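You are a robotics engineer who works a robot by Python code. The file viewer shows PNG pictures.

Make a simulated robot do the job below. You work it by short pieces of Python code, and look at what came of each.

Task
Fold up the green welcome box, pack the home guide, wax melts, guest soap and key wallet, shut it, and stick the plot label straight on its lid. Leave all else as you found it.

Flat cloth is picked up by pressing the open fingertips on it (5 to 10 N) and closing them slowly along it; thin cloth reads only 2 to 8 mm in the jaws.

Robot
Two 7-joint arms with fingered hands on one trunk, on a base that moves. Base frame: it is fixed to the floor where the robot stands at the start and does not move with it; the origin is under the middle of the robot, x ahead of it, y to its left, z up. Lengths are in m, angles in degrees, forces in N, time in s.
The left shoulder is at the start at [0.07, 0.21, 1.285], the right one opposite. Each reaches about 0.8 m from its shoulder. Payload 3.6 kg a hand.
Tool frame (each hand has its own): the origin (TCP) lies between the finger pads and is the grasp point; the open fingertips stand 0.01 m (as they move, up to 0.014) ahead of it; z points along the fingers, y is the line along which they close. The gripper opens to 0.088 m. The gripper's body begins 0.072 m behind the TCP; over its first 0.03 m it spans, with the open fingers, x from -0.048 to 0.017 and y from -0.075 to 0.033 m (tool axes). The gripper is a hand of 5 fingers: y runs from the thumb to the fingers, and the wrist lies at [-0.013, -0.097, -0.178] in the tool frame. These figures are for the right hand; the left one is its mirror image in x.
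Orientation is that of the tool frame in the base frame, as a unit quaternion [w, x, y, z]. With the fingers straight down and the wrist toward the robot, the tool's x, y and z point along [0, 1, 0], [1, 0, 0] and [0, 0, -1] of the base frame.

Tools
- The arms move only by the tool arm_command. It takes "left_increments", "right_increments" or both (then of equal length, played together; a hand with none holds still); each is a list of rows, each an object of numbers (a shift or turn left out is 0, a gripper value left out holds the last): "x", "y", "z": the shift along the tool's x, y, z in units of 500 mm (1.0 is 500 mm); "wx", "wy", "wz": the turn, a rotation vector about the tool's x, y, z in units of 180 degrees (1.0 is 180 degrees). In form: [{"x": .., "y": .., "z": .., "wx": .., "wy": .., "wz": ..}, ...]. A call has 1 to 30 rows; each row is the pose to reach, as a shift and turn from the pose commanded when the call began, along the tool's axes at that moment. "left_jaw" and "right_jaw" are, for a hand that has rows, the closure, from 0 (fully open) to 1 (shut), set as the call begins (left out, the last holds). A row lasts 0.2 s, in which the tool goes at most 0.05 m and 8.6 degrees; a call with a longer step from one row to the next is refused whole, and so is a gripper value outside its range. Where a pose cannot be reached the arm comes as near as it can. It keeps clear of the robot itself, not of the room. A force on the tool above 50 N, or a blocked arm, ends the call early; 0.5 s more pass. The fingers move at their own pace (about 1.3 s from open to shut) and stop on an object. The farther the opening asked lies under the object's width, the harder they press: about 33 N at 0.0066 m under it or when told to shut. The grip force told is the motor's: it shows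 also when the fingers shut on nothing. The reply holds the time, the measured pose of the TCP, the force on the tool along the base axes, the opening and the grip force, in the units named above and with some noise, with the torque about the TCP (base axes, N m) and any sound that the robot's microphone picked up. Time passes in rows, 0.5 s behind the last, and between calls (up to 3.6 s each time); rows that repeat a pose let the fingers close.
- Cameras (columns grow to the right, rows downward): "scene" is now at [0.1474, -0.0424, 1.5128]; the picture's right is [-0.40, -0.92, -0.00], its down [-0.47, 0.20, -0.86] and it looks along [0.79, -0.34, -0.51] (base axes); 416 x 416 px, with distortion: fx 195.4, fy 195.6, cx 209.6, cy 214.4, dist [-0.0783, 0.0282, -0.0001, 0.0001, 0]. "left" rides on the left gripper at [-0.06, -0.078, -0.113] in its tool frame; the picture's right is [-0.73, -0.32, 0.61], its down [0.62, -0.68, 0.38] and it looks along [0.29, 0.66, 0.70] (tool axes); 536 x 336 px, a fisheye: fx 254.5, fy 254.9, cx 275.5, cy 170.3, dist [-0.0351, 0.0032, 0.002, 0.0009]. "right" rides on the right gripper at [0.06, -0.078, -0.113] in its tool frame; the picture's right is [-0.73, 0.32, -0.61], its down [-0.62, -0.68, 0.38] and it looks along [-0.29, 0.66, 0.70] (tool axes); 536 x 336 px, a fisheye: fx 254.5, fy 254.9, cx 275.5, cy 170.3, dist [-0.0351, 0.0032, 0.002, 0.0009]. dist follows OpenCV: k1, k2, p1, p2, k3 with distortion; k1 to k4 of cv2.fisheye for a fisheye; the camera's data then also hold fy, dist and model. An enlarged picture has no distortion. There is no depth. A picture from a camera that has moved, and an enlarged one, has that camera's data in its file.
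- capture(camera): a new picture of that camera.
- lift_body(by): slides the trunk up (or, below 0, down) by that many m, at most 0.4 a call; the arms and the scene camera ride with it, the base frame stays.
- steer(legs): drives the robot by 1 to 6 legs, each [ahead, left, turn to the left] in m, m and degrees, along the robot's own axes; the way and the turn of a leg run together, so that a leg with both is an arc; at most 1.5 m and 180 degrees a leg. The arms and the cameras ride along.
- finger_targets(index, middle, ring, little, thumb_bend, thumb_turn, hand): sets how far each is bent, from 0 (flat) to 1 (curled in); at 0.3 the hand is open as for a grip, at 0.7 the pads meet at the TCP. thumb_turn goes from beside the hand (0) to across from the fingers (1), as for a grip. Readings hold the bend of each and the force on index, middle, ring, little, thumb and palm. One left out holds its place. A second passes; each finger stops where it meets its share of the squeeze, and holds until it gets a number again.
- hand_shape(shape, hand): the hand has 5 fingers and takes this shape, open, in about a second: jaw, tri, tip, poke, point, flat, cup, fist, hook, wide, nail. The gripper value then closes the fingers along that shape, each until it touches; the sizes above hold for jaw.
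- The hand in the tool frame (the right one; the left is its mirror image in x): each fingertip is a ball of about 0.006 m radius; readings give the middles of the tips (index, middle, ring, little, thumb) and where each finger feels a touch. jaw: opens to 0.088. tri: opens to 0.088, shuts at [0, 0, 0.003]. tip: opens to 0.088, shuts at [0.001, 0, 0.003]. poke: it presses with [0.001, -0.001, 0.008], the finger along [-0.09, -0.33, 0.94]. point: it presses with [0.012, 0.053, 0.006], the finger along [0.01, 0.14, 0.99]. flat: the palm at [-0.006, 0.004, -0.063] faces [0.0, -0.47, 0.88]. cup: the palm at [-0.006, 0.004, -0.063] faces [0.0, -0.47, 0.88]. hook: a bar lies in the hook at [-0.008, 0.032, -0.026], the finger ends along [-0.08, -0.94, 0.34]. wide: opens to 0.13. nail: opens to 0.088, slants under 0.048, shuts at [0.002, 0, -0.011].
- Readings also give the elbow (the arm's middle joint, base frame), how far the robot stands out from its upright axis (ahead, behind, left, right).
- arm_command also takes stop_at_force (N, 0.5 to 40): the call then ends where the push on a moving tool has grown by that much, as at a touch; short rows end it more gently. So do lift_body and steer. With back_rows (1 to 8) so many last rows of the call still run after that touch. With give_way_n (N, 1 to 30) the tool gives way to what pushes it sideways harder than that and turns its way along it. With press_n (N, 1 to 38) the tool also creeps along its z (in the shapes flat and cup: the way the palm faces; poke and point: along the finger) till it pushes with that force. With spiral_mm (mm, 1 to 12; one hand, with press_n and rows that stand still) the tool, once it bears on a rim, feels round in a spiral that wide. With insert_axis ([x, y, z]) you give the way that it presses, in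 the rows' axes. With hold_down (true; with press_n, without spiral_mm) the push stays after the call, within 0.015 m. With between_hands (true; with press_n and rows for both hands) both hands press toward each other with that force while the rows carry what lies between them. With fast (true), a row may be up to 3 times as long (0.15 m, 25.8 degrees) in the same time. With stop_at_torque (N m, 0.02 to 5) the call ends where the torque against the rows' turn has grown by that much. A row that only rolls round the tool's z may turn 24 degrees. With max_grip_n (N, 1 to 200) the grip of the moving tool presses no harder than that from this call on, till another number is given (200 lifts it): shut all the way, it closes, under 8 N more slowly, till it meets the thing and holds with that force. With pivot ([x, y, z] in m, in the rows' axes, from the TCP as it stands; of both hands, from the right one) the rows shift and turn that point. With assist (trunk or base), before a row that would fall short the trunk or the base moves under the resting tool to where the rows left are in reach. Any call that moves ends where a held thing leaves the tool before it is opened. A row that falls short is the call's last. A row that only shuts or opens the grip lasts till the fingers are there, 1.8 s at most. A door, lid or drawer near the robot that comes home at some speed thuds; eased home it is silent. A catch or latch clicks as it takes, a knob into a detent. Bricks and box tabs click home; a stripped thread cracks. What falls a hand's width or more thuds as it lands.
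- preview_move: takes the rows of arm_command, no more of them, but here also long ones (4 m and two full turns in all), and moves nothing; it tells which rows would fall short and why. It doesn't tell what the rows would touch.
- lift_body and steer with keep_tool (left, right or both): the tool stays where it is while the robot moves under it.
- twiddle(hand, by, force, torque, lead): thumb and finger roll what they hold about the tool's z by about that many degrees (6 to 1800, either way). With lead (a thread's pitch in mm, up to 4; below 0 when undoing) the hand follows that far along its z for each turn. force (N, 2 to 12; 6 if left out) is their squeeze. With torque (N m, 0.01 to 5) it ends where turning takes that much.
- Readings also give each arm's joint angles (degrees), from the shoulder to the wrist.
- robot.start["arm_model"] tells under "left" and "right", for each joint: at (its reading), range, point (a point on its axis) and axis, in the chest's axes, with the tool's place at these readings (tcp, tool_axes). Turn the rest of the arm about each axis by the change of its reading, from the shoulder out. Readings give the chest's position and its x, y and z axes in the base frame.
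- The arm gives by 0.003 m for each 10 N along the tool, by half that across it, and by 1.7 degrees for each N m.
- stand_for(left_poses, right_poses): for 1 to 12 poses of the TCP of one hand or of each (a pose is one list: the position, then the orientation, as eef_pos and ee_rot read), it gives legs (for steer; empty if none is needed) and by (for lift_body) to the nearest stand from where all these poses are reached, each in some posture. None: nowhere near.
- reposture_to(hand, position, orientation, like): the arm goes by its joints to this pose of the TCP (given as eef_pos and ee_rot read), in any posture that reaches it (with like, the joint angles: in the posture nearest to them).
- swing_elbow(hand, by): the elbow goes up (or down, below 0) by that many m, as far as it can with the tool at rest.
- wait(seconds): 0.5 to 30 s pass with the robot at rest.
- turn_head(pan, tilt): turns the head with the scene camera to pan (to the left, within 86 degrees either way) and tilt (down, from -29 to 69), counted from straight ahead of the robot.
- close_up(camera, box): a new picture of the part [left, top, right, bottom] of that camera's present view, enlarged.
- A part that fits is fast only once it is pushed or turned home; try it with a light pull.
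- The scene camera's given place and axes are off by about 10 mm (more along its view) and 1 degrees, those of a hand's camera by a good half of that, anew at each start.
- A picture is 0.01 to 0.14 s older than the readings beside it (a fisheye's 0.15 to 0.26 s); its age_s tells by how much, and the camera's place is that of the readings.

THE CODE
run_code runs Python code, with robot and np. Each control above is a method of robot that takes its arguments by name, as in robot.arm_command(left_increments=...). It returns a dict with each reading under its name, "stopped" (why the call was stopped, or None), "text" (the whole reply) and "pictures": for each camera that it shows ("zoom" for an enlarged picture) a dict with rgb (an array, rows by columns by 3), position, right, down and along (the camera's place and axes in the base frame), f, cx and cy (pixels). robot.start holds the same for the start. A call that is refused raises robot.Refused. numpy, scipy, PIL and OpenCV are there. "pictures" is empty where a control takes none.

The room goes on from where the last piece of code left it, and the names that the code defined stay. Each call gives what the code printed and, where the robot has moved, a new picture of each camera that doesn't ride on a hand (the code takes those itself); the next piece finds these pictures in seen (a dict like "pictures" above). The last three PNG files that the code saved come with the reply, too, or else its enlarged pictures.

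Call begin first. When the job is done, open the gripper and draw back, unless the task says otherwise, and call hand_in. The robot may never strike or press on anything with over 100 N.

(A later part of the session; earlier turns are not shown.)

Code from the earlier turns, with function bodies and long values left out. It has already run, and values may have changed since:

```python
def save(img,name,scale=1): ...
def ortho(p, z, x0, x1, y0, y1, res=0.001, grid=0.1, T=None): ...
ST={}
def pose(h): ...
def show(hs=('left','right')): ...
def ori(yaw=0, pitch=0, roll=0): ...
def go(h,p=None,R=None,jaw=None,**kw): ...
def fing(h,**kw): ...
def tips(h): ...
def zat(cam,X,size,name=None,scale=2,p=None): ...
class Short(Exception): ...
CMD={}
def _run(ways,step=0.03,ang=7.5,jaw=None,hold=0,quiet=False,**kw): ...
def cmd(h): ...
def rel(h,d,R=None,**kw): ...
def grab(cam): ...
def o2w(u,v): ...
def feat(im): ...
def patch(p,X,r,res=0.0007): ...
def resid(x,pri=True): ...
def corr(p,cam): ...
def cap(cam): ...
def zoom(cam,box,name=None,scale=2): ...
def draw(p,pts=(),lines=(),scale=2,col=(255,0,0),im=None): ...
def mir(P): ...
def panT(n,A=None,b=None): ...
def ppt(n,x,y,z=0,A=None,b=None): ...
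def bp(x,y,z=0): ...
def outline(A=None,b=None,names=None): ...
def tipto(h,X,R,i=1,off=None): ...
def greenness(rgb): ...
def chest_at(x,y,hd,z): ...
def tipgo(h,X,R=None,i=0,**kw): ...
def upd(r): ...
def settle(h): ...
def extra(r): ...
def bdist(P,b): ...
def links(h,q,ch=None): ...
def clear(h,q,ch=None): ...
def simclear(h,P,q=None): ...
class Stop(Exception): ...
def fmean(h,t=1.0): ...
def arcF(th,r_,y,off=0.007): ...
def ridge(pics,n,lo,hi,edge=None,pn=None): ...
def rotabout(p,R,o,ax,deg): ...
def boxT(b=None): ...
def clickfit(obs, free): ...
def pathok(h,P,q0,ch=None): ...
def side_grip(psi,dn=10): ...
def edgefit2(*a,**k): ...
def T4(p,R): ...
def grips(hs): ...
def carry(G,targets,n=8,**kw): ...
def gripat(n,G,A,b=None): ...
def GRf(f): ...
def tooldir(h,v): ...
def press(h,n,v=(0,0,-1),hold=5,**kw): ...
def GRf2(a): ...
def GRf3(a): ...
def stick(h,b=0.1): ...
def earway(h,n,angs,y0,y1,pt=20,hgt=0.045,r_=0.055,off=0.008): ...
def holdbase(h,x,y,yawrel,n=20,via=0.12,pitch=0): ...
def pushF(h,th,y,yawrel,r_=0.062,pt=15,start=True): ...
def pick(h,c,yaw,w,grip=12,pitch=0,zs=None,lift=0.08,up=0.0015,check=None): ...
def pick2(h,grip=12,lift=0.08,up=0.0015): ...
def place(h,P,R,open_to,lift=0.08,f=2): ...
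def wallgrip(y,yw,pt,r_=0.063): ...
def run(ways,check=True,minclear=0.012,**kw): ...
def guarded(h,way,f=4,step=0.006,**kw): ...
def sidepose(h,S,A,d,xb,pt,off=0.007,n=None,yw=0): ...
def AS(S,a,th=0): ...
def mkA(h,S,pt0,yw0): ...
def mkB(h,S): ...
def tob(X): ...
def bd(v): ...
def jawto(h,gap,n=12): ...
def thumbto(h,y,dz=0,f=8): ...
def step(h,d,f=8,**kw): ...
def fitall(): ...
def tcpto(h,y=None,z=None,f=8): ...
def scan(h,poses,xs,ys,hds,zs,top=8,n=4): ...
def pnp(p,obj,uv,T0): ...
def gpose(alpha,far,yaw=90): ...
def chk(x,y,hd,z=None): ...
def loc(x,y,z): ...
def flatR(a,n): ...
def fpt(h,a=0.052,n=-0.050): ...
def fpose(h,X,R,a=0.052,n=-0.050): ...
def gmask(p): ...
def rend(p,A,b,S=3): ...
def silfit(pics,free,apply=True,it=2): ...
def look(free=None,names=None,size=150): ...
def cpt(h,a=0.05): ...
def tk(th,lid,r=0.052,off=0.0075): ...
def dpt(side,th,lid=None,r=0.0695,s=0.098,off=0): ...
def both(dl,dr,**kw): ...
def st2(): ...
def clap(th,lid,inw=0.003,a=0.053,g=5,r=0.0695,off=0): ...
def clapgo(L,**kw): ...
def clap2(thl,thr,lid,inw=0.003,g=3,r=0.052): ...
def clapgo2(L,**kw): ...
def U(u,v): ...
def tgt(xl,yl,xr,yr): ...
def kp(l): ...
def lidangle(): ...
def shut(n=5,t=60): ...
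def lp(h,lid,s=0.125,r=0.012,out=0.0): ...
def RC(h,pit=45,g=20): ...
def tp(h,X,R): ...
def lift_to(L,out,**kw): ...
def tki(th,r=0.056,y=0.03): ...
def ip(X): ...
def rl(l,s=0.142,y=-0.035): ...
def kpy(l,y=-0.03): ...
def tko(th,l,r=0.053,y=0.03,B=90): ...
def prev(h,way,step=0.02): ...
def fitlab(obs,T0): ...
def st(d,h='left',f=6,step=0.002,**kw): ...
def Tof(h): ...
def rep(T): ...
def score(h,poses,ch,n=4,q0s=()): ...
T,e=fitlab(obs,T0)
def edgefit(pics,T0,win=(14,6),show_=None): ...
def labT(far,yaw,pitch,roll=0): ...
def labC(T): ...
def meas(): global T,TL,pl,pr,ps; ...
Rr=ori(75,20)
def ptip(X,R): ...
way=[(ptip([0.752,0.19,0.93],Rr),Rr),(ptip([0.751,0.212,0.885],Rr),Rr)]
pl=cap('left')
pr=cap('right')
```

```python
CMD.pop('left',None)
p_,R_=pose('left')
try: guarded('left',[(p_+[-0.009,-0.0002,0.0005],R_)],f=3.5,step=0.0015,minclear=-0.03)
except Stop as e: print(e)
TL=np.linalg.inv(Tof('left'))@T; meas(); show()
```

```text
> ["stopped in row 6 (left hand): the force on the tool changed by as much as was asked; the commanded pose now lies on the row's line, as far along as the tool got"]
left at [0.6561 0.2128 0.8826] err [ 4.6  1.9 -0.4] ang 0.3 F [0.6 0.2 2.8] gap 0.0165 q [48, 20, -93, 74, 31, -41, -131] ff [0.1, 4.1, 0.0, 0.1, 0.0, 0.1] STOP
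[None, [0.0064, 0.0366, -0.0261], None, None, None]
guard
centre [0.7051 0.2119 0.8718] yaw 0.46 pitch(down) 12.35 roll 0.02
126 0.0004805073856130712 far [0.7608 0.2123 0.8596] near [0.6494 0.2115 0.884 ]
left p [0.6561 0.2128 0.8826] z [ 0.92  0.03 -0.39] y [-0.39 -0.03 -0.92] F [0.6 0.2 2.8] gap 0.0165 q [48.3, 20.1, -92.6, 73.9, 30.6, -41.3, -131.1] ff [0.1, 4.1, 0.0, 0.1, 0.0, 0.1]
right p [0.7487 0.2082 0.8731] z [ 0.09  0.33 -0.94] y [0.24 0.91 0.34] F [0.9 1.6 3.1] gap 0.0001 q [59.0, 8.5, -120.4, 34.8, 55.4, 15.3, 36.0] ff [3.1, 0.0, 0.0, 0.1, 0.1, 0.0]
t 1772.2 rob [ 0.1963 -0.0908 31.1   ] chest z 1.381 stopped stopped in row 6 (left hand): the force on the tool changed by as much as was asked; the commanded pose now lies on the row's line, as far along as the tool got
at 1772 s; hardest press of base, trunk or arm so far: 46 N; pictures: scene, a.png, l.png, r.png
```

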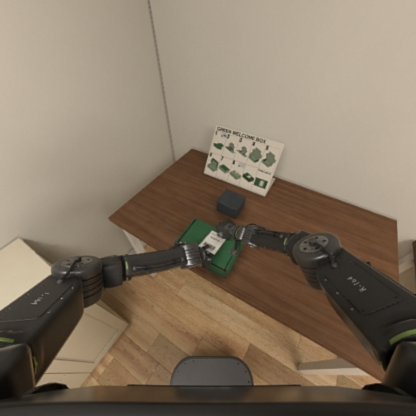

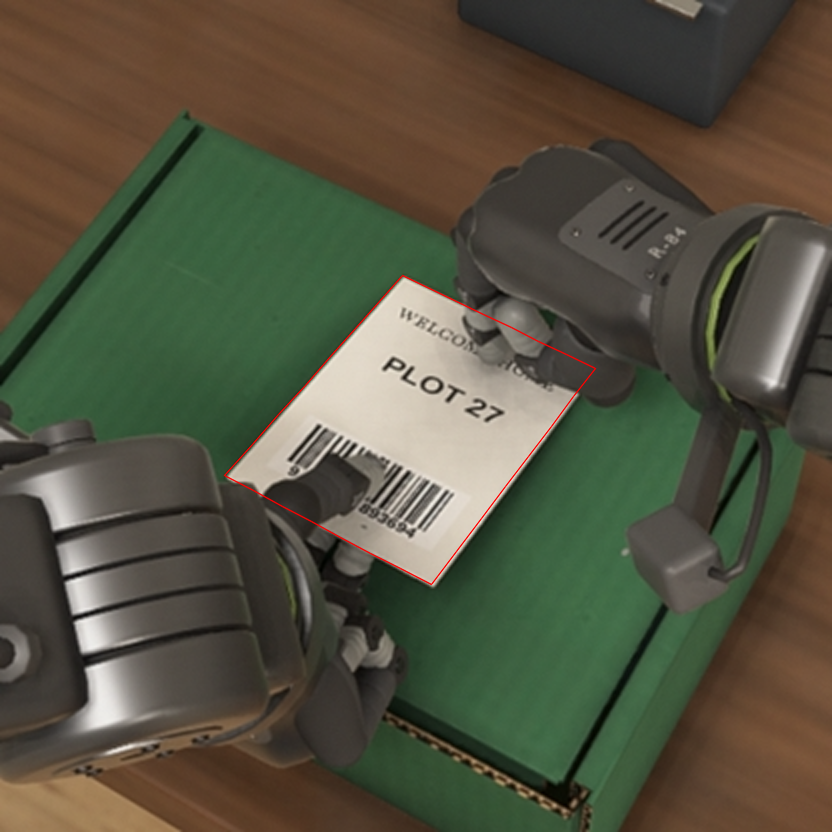

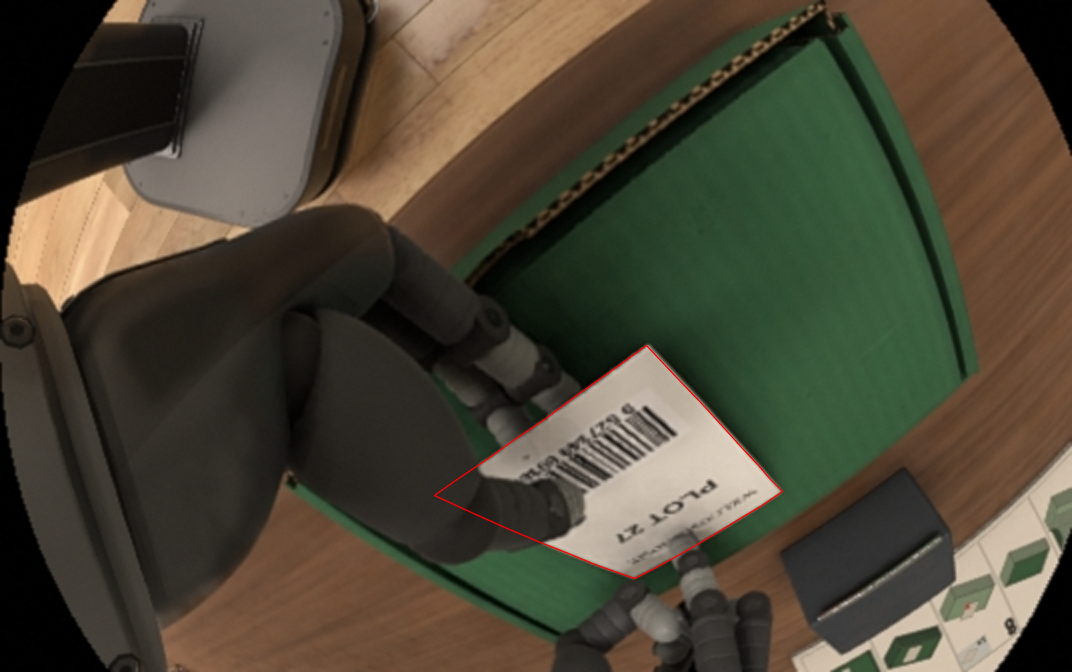

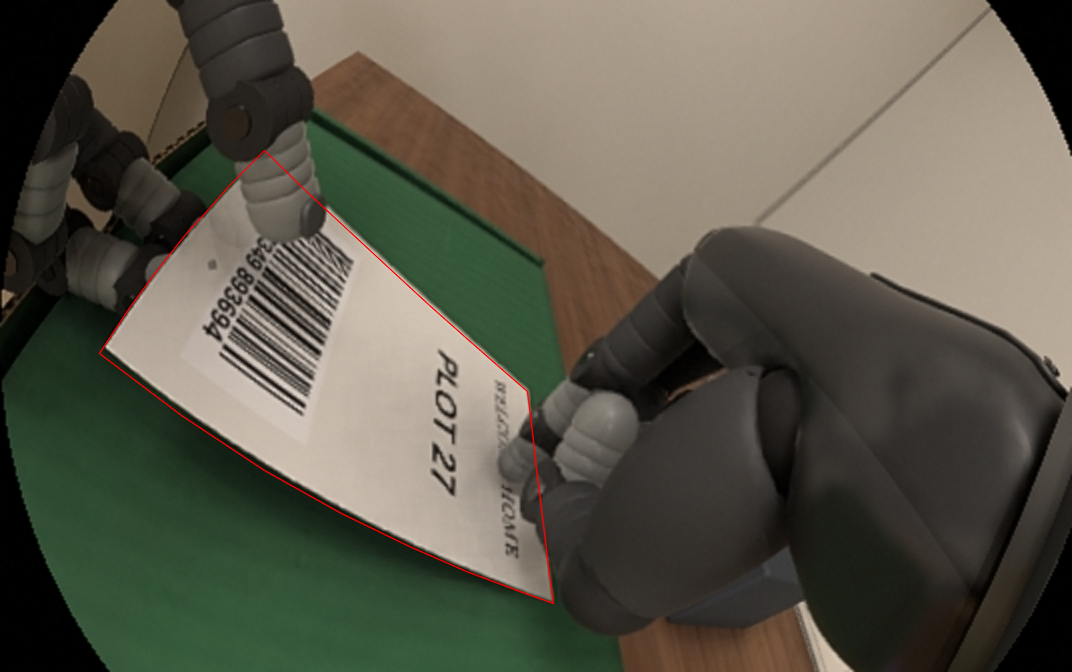

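```python
CMD.pop('left',None)
p_,R_=pose('left')
go('left',p_+[0.001,-0.0015,0.0045],R_,step=0.0015,minclear=-0.03,hold=1)
print(ST.get('left_touch'))
TL=np.linalg.inv(Tof('left'))@T; meas(); show()
```

```text
left at [0.6579 0.2097 0.8872] err [ 0.8 -1.7  0.1] ang 0.4 F [-1.  -0.1 -0.7] gap 0.0165 q [49, 20, -92, 75, 30, -42, -131] ff [0.0, 0.4, 0.1, 0.0, 0.0, 0.0] 
[None, [0.007, -0.0024, 0.003], None, None, None]
centre [0.7059 0.2108 0.8753] yaw 0.92 pitch(down) 15.09 roll -0.01
137 0.0003503418902101686 far [0.7609 0.2117 0.8604] near [0.6508 0.2099 0.8901]
left p [0.6579 0.2097 0.8872] z [ 0.92  0.03 -0.39] y [-0.39 -0.03 -0.92] F [-1.  -0.1 -0.7] gap 0.0165 q [48.6, 20.3, -92.4, 74.8, 30.5, -41.9, -130.8] ff [0.0, 0.4, 0.1, 0.0, 0.0, 0.0]
right p [0.7476 0.2095 0.8734] z [ 0.09  0.33 -0.94] y [0.24 0.91 0.34] F [ 1.7 -0.4  1.8] gap 0.0001 q [59.1, 9.0, -119.7, 35.9, 55.5, 14.7, 35.1] ff [2.0, 0.0, 0.0, 0.0, 0.0, 0.0]
t 1774.0 rob [ 0.1962 -0.0909 31.1   ] chest z 1.3806 stopped None
at 1774 s; hardest press of base, trunk or arm so far: 46 N; pictures: scene, a.png, l.png, r.png
```

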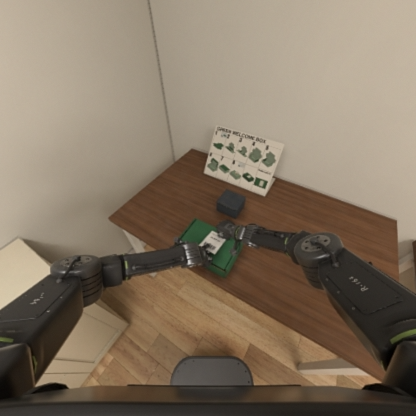

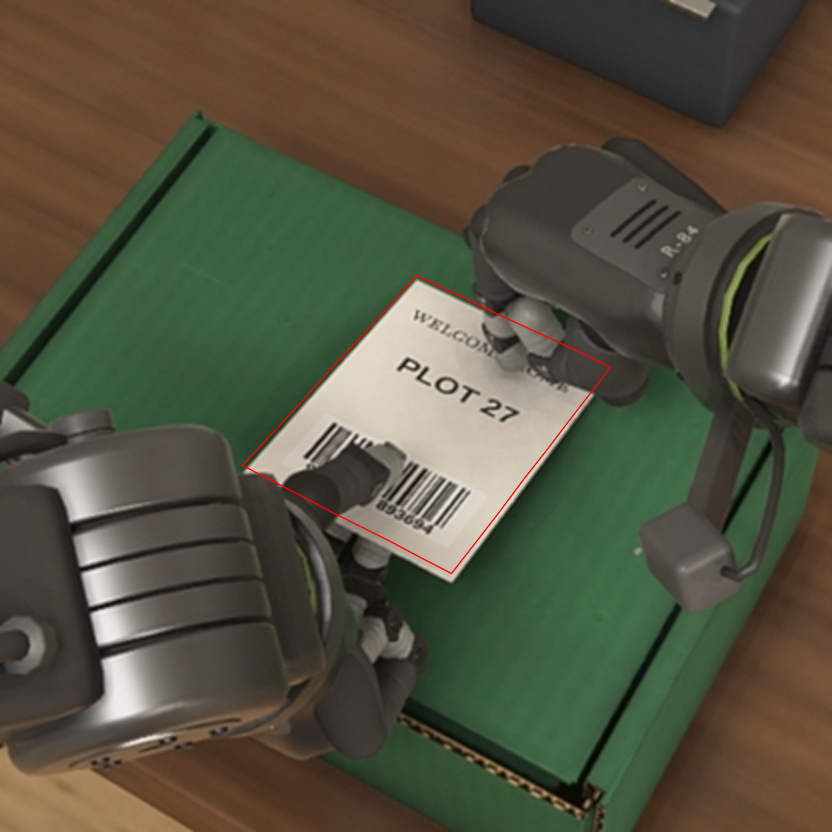

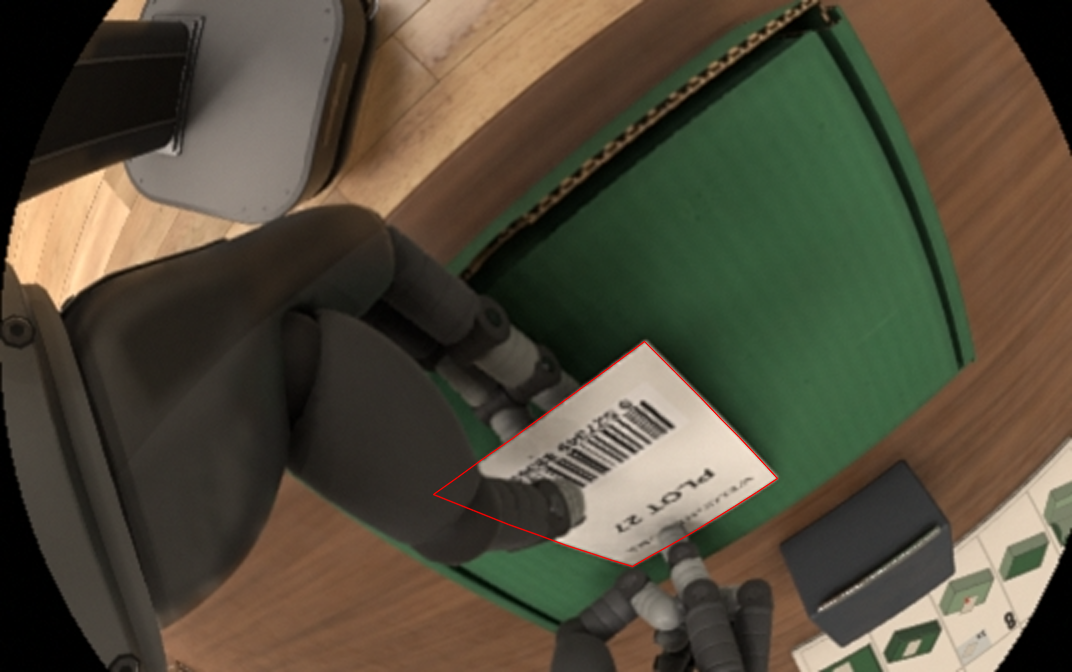

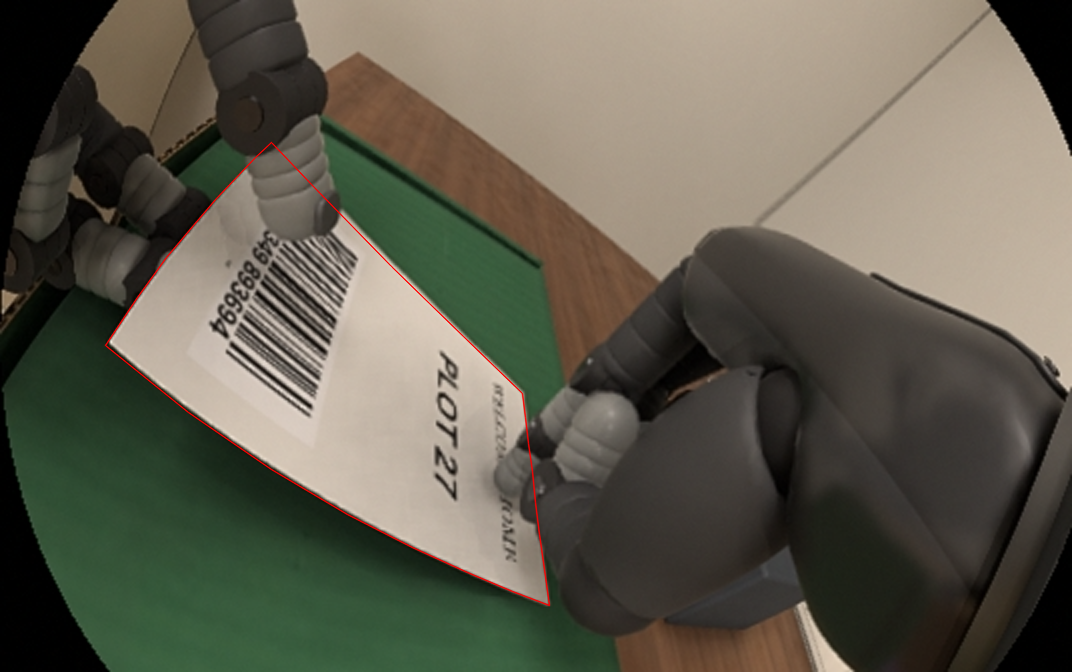

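```python
CMD.pop('left',None)
p_,R_=pose('left')
go('left',p_+[-0.028,-0.0005,0.002],R_,step=0.005,minclear=-0.03,hold=1)
print(ST.get('left_touch'))
T=labT([0.760,0.2117,0.860],1,0); TL=np.linalg.inv(Tof('left'))@T; meas(); show()
```

```text
left at [0.6284 0.2097 0.8889] err [-1.5  0.5 -0.3] ang 0.1 F [-0.3  0.  -0.1] gap 0.0195 q [47, 25, -92, 83, 26, -44, -127] ff [0.0, 0.0, 0.0, 0.0, 0.0, 0.0] 
None
centre [0.7037 0.2109 0.8574] yaw 0.68 pitch(down) -1.43 roll -0.03
151 0.00020497476624303356 far [0.7607 0.2115 0.8588] near [0.6468 0.2102 0.856 ]
left p [0.6284 0.2097 0.8889] z [ 0.92  0.03 -0.39] y [-0.39 -0.03 -0.92] F [-0.3  0.  -0.1] gap 0.0195 q [46.8, 25.0, -92.4, 82.6, 26.1, -44.2, -127.2] ff [0.0, 0.0, 0.0, 0.0, 0.0, 0.0]
right p [0.7495 0.2084 0.869 ] z [ 0.09  0.33 -0.94] y [0.24 0.91 0.34] F [-0.4 -0.   0.9] gap 0.0001 q [58.6, 7.7, -121.5, 33.1, 55.0, 16.2, 37.4] ff [0.0, 0.0, 0.0, 0.1, 0.0, 0.0]
t 1776.5 rob [ 0.1962 -0.0909 31.1   ] chest z 1.3806 stopped None
at 1777 s; hardest press of base, trunk or arm so far: 46 N; pictures: scene, a.png, l.png, r.png
```

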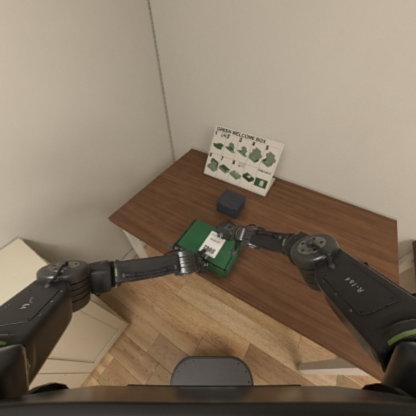

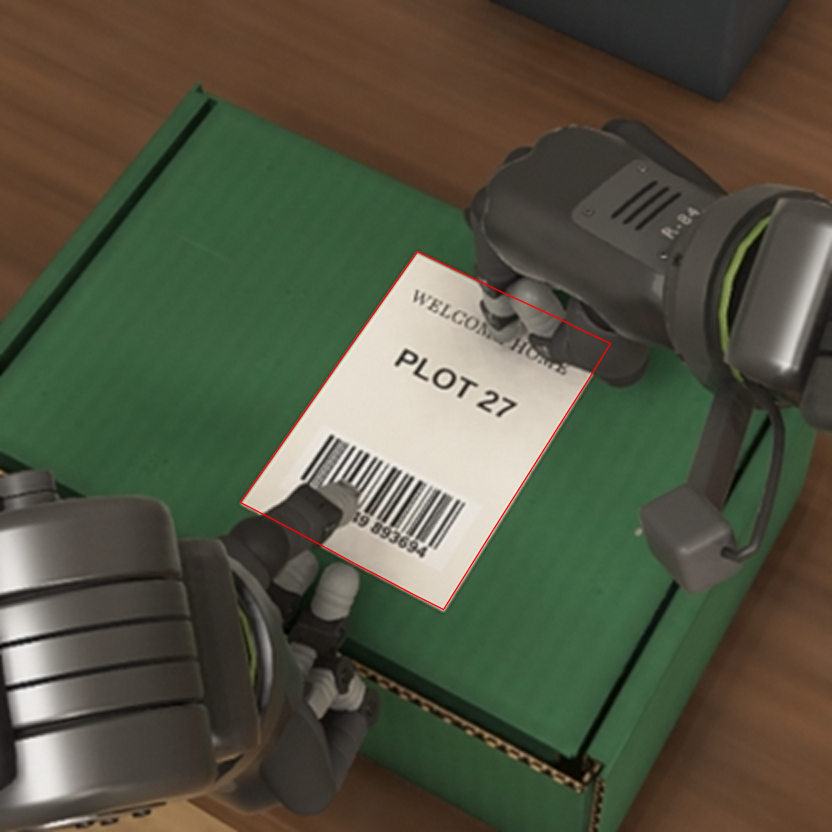

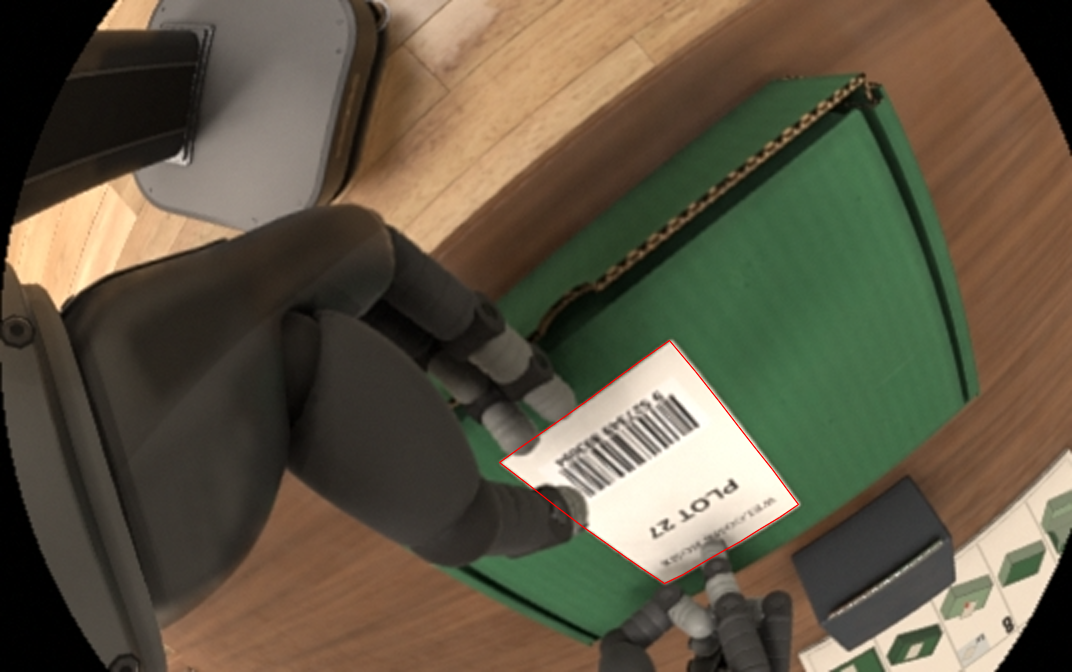

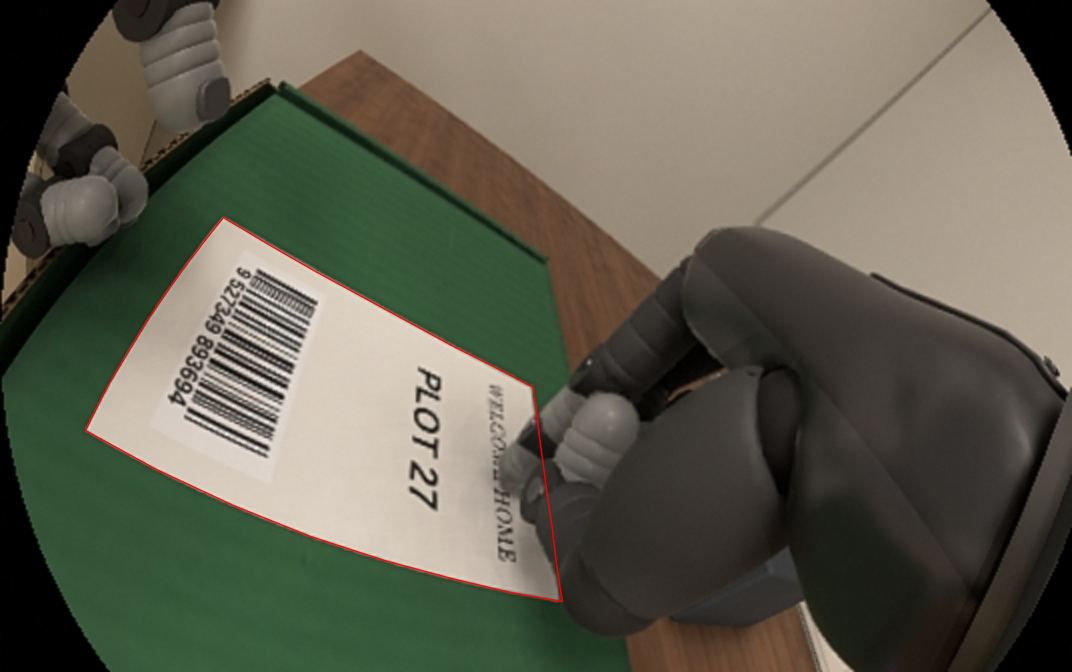

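```python
CMD.clear()
p_,R_=pose('left')
run({'left':[(p_+[-0.005,0,0.03],R_),(p_+[-0.03,0.14,0.07],R_)]},step=0.015,minclear=-0.03)
run({'right':[(ptip([0.748,0.212,0.885],Rr),Rr),(ptip([0.76,0.17,0.95],Rr),Rr)]},step=0.012,minclear=-0.03)
ps=zat('scene',[0.70,0.23,0.85],90,'a.png'); pr=cap('right'); pl=cap('left')
zs=zat('scene',[0.704,0.211,0.857],64)
T,n,e=edgefit([zs,pr],T); rep(T); print(n,e)
save(ortho(ps,0.858,0.59,0.82,0.08,0.39,res=0.0003,grid=0.02),'c.png'); save(pr['rgb'],'r.png',2)
```

```text
left at [0.5976 0.3489 0.9576] err [-0.8 -0.8 -1.3] ang 0.2 F [-0.2  0.1  0.2] gap 0.0146 q [58, 45, -94, 90, 48, -37, -145] ff [0.1, 0.0, 0.0, 0.0, 0.1, 0.1] 
right at [0.7627 0.1637 0.9519] err [ 2.4 -2.7  0. ] ang 0.7 F [ 0.  -0.6  0.4] gap 0.0001 q [61, 31, -99, 69, 53, -2, 20] ff [0.0, 0.0, 0.0, 0.0, 0.0, 0.0] 
centre [0.7036 0.2103 0.8588] yaw 0.59 pitch(down) -3.22 roll 1.14
128 0.00039875396480597877
at 1784 s; hardest press of base, trunk or arm so far: 46 N; pictures: scene, a.png, c.png, r.png
```

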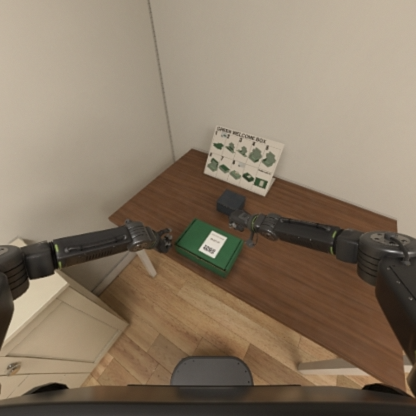

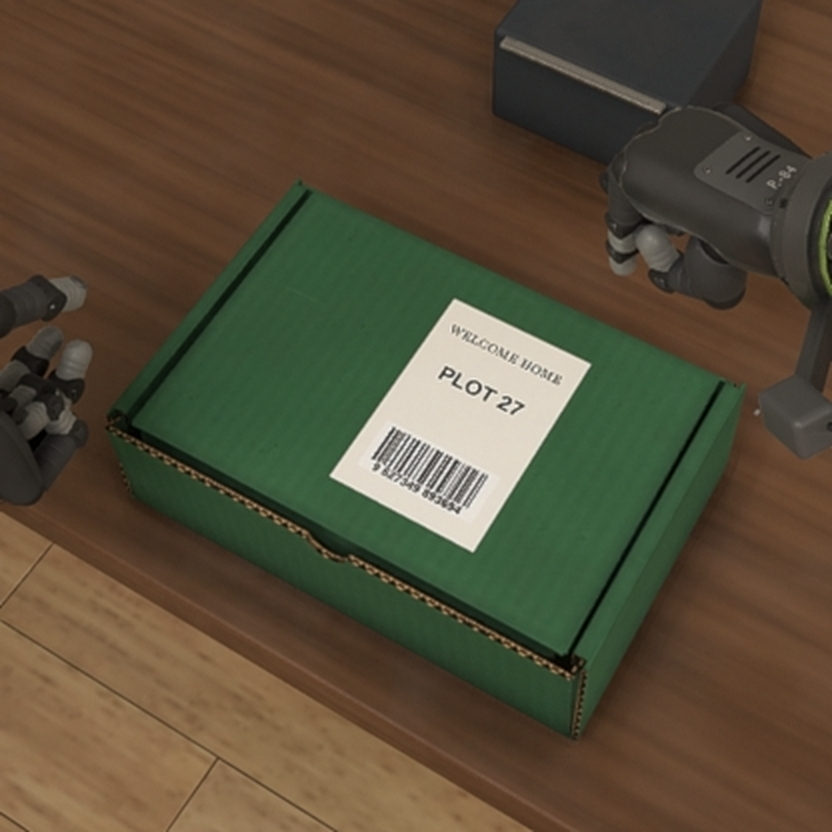

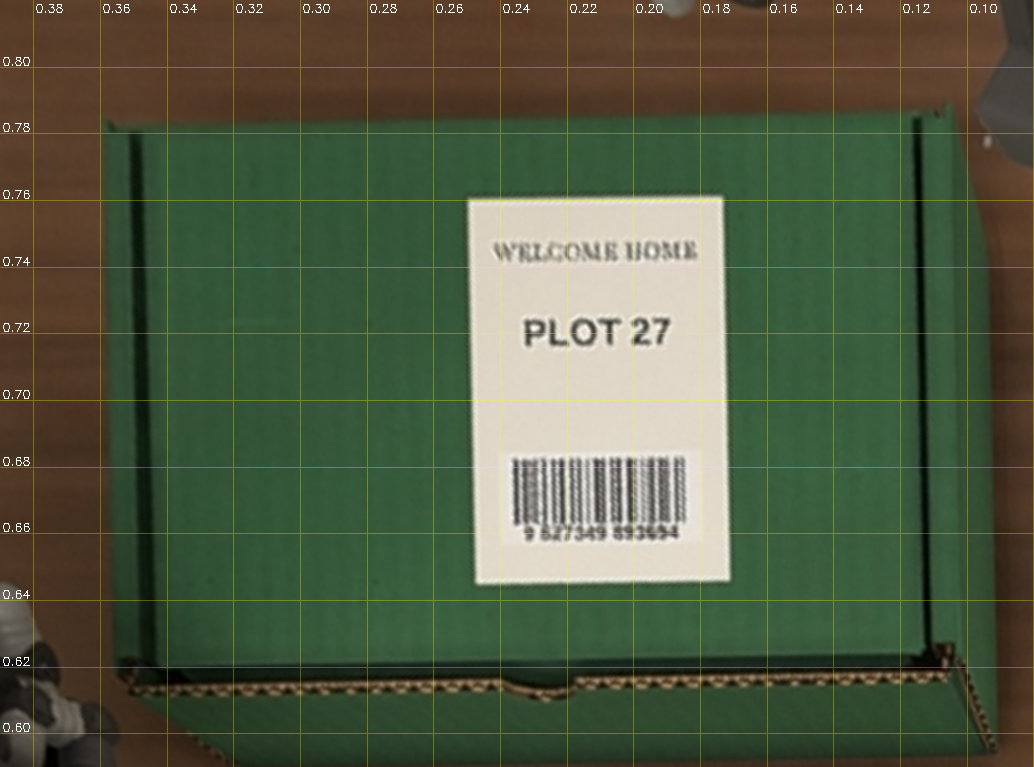

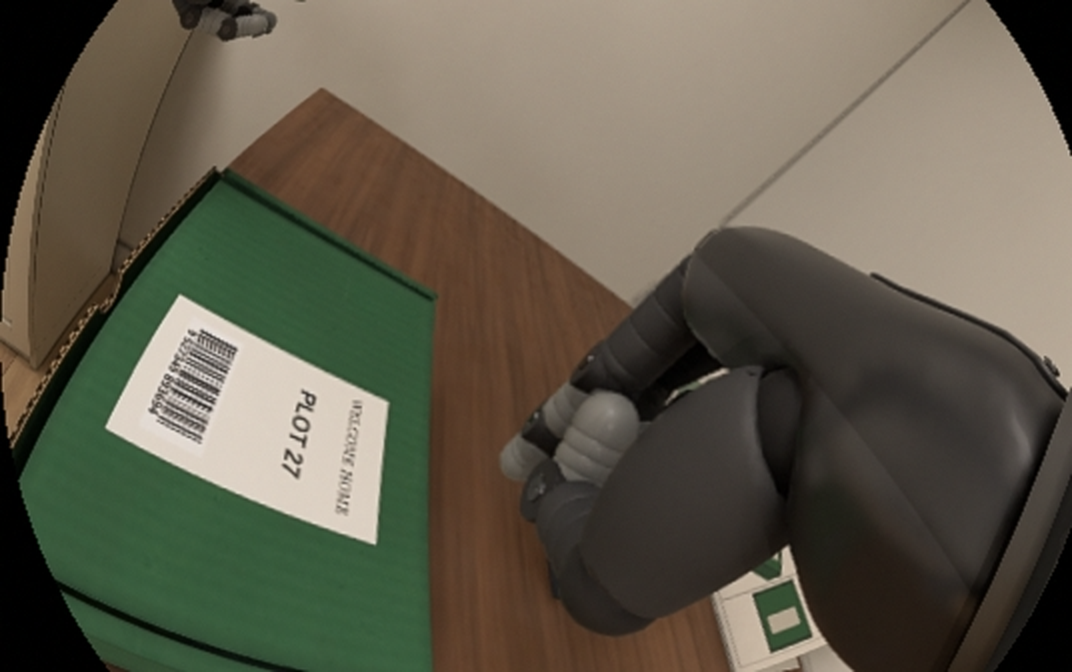

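```python
LT=labT([0.7605,0.2113,0.859],0.8,-1.4)
def dab(a,b,n=8,hold=6):
    X=LT[:3,:3]@[a,b,0]+LT[:3,3]
    CMD.pop('right',None)
    run({'right':[(ptip0(X+[0,0,0.022]),Rr)]},step=0.015,minclear=-0.03,quiet=True,hold=1)
    try: run({'right':[(ptip0(X+[0,0,0.002]),Rr)]},step=0.003,stop_at_force=2.5,minclear=-0.03,quiet=True)
    except Stop as e: print(e)
    r=press('right',n,hold=hold,minclear=-0.03,quiet=True)
    print('dab',a,b,'tip',tips('right')[0].round(4),'F',ST.get('right_mean force'),ST['right_finger forces'],[l for l in r['text'].split('\n') if 'sound' in l or 'click' in l])
    CMD.pop('right',None)
    p_,R_=pose('right'); run({'right':[(p_+[0,0,0.018],Rr)]},step=0.005,minclear=-0.03,quiet=True)
TIP0=np.array([0.0025,0.0003,0.0032])
def ptip0(X): return np.array(X)-Rr@TIP0
run({'right':[(ptip0([0.704,0.21,0.92]),Rr)]},step=0.02,minclear=-0.03)
dab(0,0,8,8)
ps=zat('scene',[0.70,0.23,0.85],90,'a.png'); pr=cap('right'); save(pr['rgb'],'r.png',2)
```

```text
right at [0.7044 0.2096 0.9221] err [-1.7  1.6 -0.8] ang 0.5 F [ 0.5 -0.5 -0.9] gap 0.0001 q [47, 23, -80, 67, 39, -12, 19] ff [0.0, 0.0, 0.1, 0.0, 0.1, 0.1] 
  > ["stopped in row 7 (right hand): the force on the tool changed by as much as was asked; the commanded pose now lies on the row's line, as far along as the tool got"]
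dab 0 0 tip [0.7047 0.2086 0.8633] F [-0.12, -1.22, 6.56] [6.6, 0.0, 0.0, 0.0, 0.1, 0.0] []
at 1792 s; hardest press of base, trunk or arm so far: 46 N; pictures: scene, a.png, r.png
```

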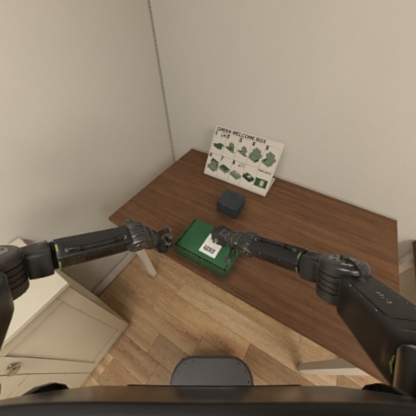

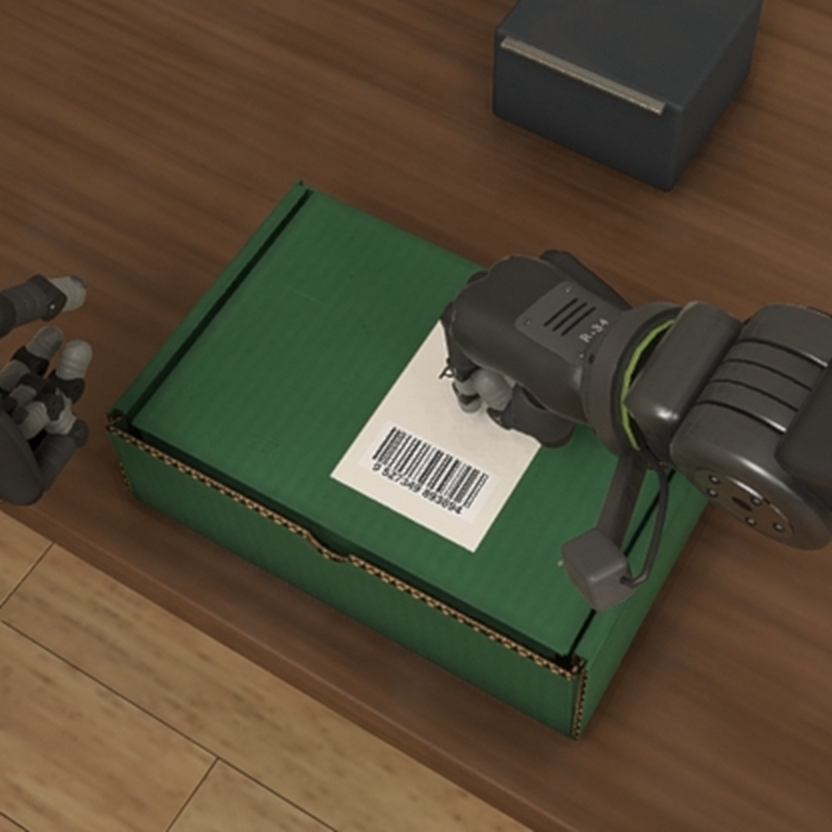

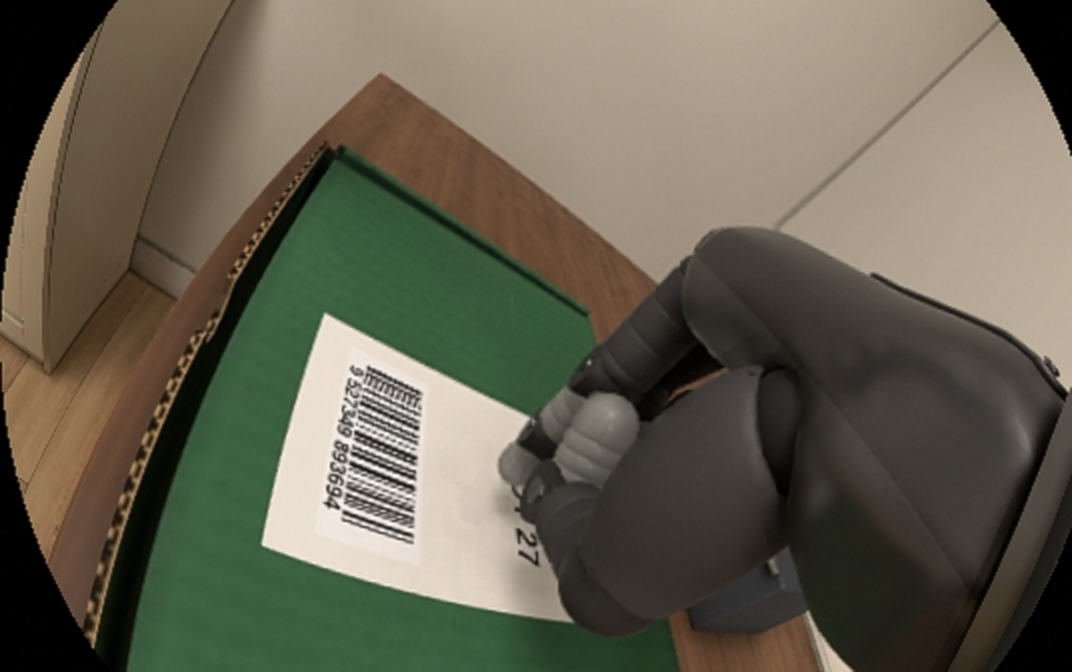

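```python
for a,b in [(-0.022,0),(-0.045,0),(-0.045,0.026),(-0.045,-0.026),(-0.015,-0.026),(-0.015,0.026),(0.015,0.026),(0.015,-0.026),(0.045,-0.026),(0.045,0),(0.045,0.026),(0.022,0)]:
    try: dab(a,b,8,6)
    except Short as e: print('short',a,b,e)
dab(0,0,12,12)
run({'right':[(ptip0([0.74,0.15,0.95]),Rr)]},step=0.02,minclear=-0.03)
ps=zat('scene',[0.70,0.23,0.85],90,'a.png'); pr=cap('right'); save(pr['rgb'],'r.png',2)
save(ortho(ps,0.858,0.59,0.82,0.08,0.39,res=0.0003,grid=0.02),'c.png')
```

```text
> ["stopped in row 7 (right hand): the force on the tool changed by as much as was asked; the commanded pose now lies on the row's line, as far along as the tool got"]
dab -0.022 0 tip [0.6815 0.2082 0.8656] F [-2.0, -0.1, 6.89] [7.9, 0.1, 0.1, 0.0, 0.0, 0.0] []
  > ["stopped in row 7 (right hand): the force on the tool changed by as much as was asked; the commanded pose now lies on the row's line, as far along as the tool got"]
dab -0.045 0 tip [0.6585 0.2109 0.8627] F [-0.96, -1.01, 6.45] [8.1, 0.0, 0.0, 0.0, 0.0, 0.0] []
  > ["stopped in row 7 (right hand): the force on the tool changed by as much as was asked; the commanded pose now lies on the row's line, as far along as the tool got"]
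dab -0.045 0.026 tip [0.6575 0.2353 0.8632] F [-0.35, -0.43, 6.73] [9.2, 0.0, 0.1, 0.0, 0.0, 0.1] []
  > ["stopped in row 7 (right hand): the force on the tool changed by as much as was asked; the commanded pose now lies on the row's line, as far along as the tool got"]
dab -0.045 -0.026 tip [0.6595 0.1813 0.8623] F [-1.39, -0.92, 6.71] [7.4, 0.0, 0.1, 0.0, 0.1, 0.0] []
  > ["stopped in row 7 (right hand): the force on the tool changed by as much as was asked; the commanded pose now lies on the row's line, as far along as the tool got"]
dab -0.015 -0.026 tip [0.6914 0.1846 0.8645] F [-0.39, -1.01, 6.92] [8.2, 0.1, 0.1, 0.1, 0.0, 0.0] []
  > ["stopped in row 7 (right hand): the force on the tool changed by as much as was asked; the commanded pose now lies on the row's line, as far along as the tool got"]
dab -0.015 0.026 tip [0.6903 0.2369 0.8634] F [-0.47, -0.36, 6.71] [8.2, 0.1, 0.0, 0.0, 0.1, 0.0] []
  > ["stopped in row 7 (right hand): the force on the tool changed by as much as was asked; the commanded pose now lies on the row's line, as far along as the tool got"]
dab 0.015 0.026 tip [0.7188 0.235  0.8649] F [-1.42, -1.21, 7.51] [9.1, 0.0, 0.1, 0.1, 0.0, 0.1] []
  > ["stopped in row 7 (right hand): the force on the tool changed by as much as was asked; the commanded pose now lies on the row's line, as far along as the tool got"]
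dab 0.015 -0.026 tip [0.7213 0.1844 0.8643] F [-0.43, -0.7, 6.51] [8.9, 0.0, 0.0, 0.0, 0.0, 0.1] []
  > ["stopped in row 7 (right hand): the force on the tool changed by as much as was asked; the commanded pose now lies on the row's line, as far along as the tool got"]
dab 0.045 -0.026 tip [0.7489 0.1852 0.8652] F [-0.38, -1.26, 7.35] [8.1, 0.0, 0.0, 0.0, 0.1, 0.0] []
  > ["stopped in row 7 (right hand): the force on the tool changed by as much as was asked; the commanded pose now lies on the row's line, as far along as the tool got"]
dab 0.045 0 tip [0.7476 0.2129 0.8643] F [0.37, -0.5, 7.58] [7.3, 0.1, 0.0, 0.1, 0.0, 0.0] []
short 0.045 0.026 right hand would fall short: row 4, 5, 6, 7 (row 4: the arm is stretched; short by 0.004 m and 0.0 degrees; the last pose is in reach with the trunk moved by -0.1 m; with assist the robot looks for a place from which the rows are in reach)
  > ["stopped in row 7 (right hand): the force on the tool changed by as much as was asked; the commanded pose now lies on the row's line, as far along as the tool got"]
dab 0.022 0 tip [0.723  0.2077 0.8646] F [-0.5, 0.05, 5.89] [7.9, 0.0, 0.1, 0.0, 0.1, 0.1] []
  > ["stopped in row 7 (right hand): the force on the tool changed by as much as was asked; the commanded pose now lies on the row's line, as far along as the tool got"]
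dab 0 0 tip [0.7035 0.21   0.8642] F [-1.43, -1.39, 10.72] [11.1, 0.0, 0.1, 0.1, 0.1, 0.0] []
right at [0.7433 0.146  0.9523] err [ 1.2 -2.  -0.6] ang 0.3 F [-0.3  0.2 -0.3] gap 0.0001 q [55, 35, -90, 76, 50, -7, 17] ff [0.0, 0.1, 0.0, 0.1, 0.0, 0.1]
at 1873 s; hardest press of base, trunk or arm so far: 46 N; pictures: scene, a.png, r.png, c.png
```

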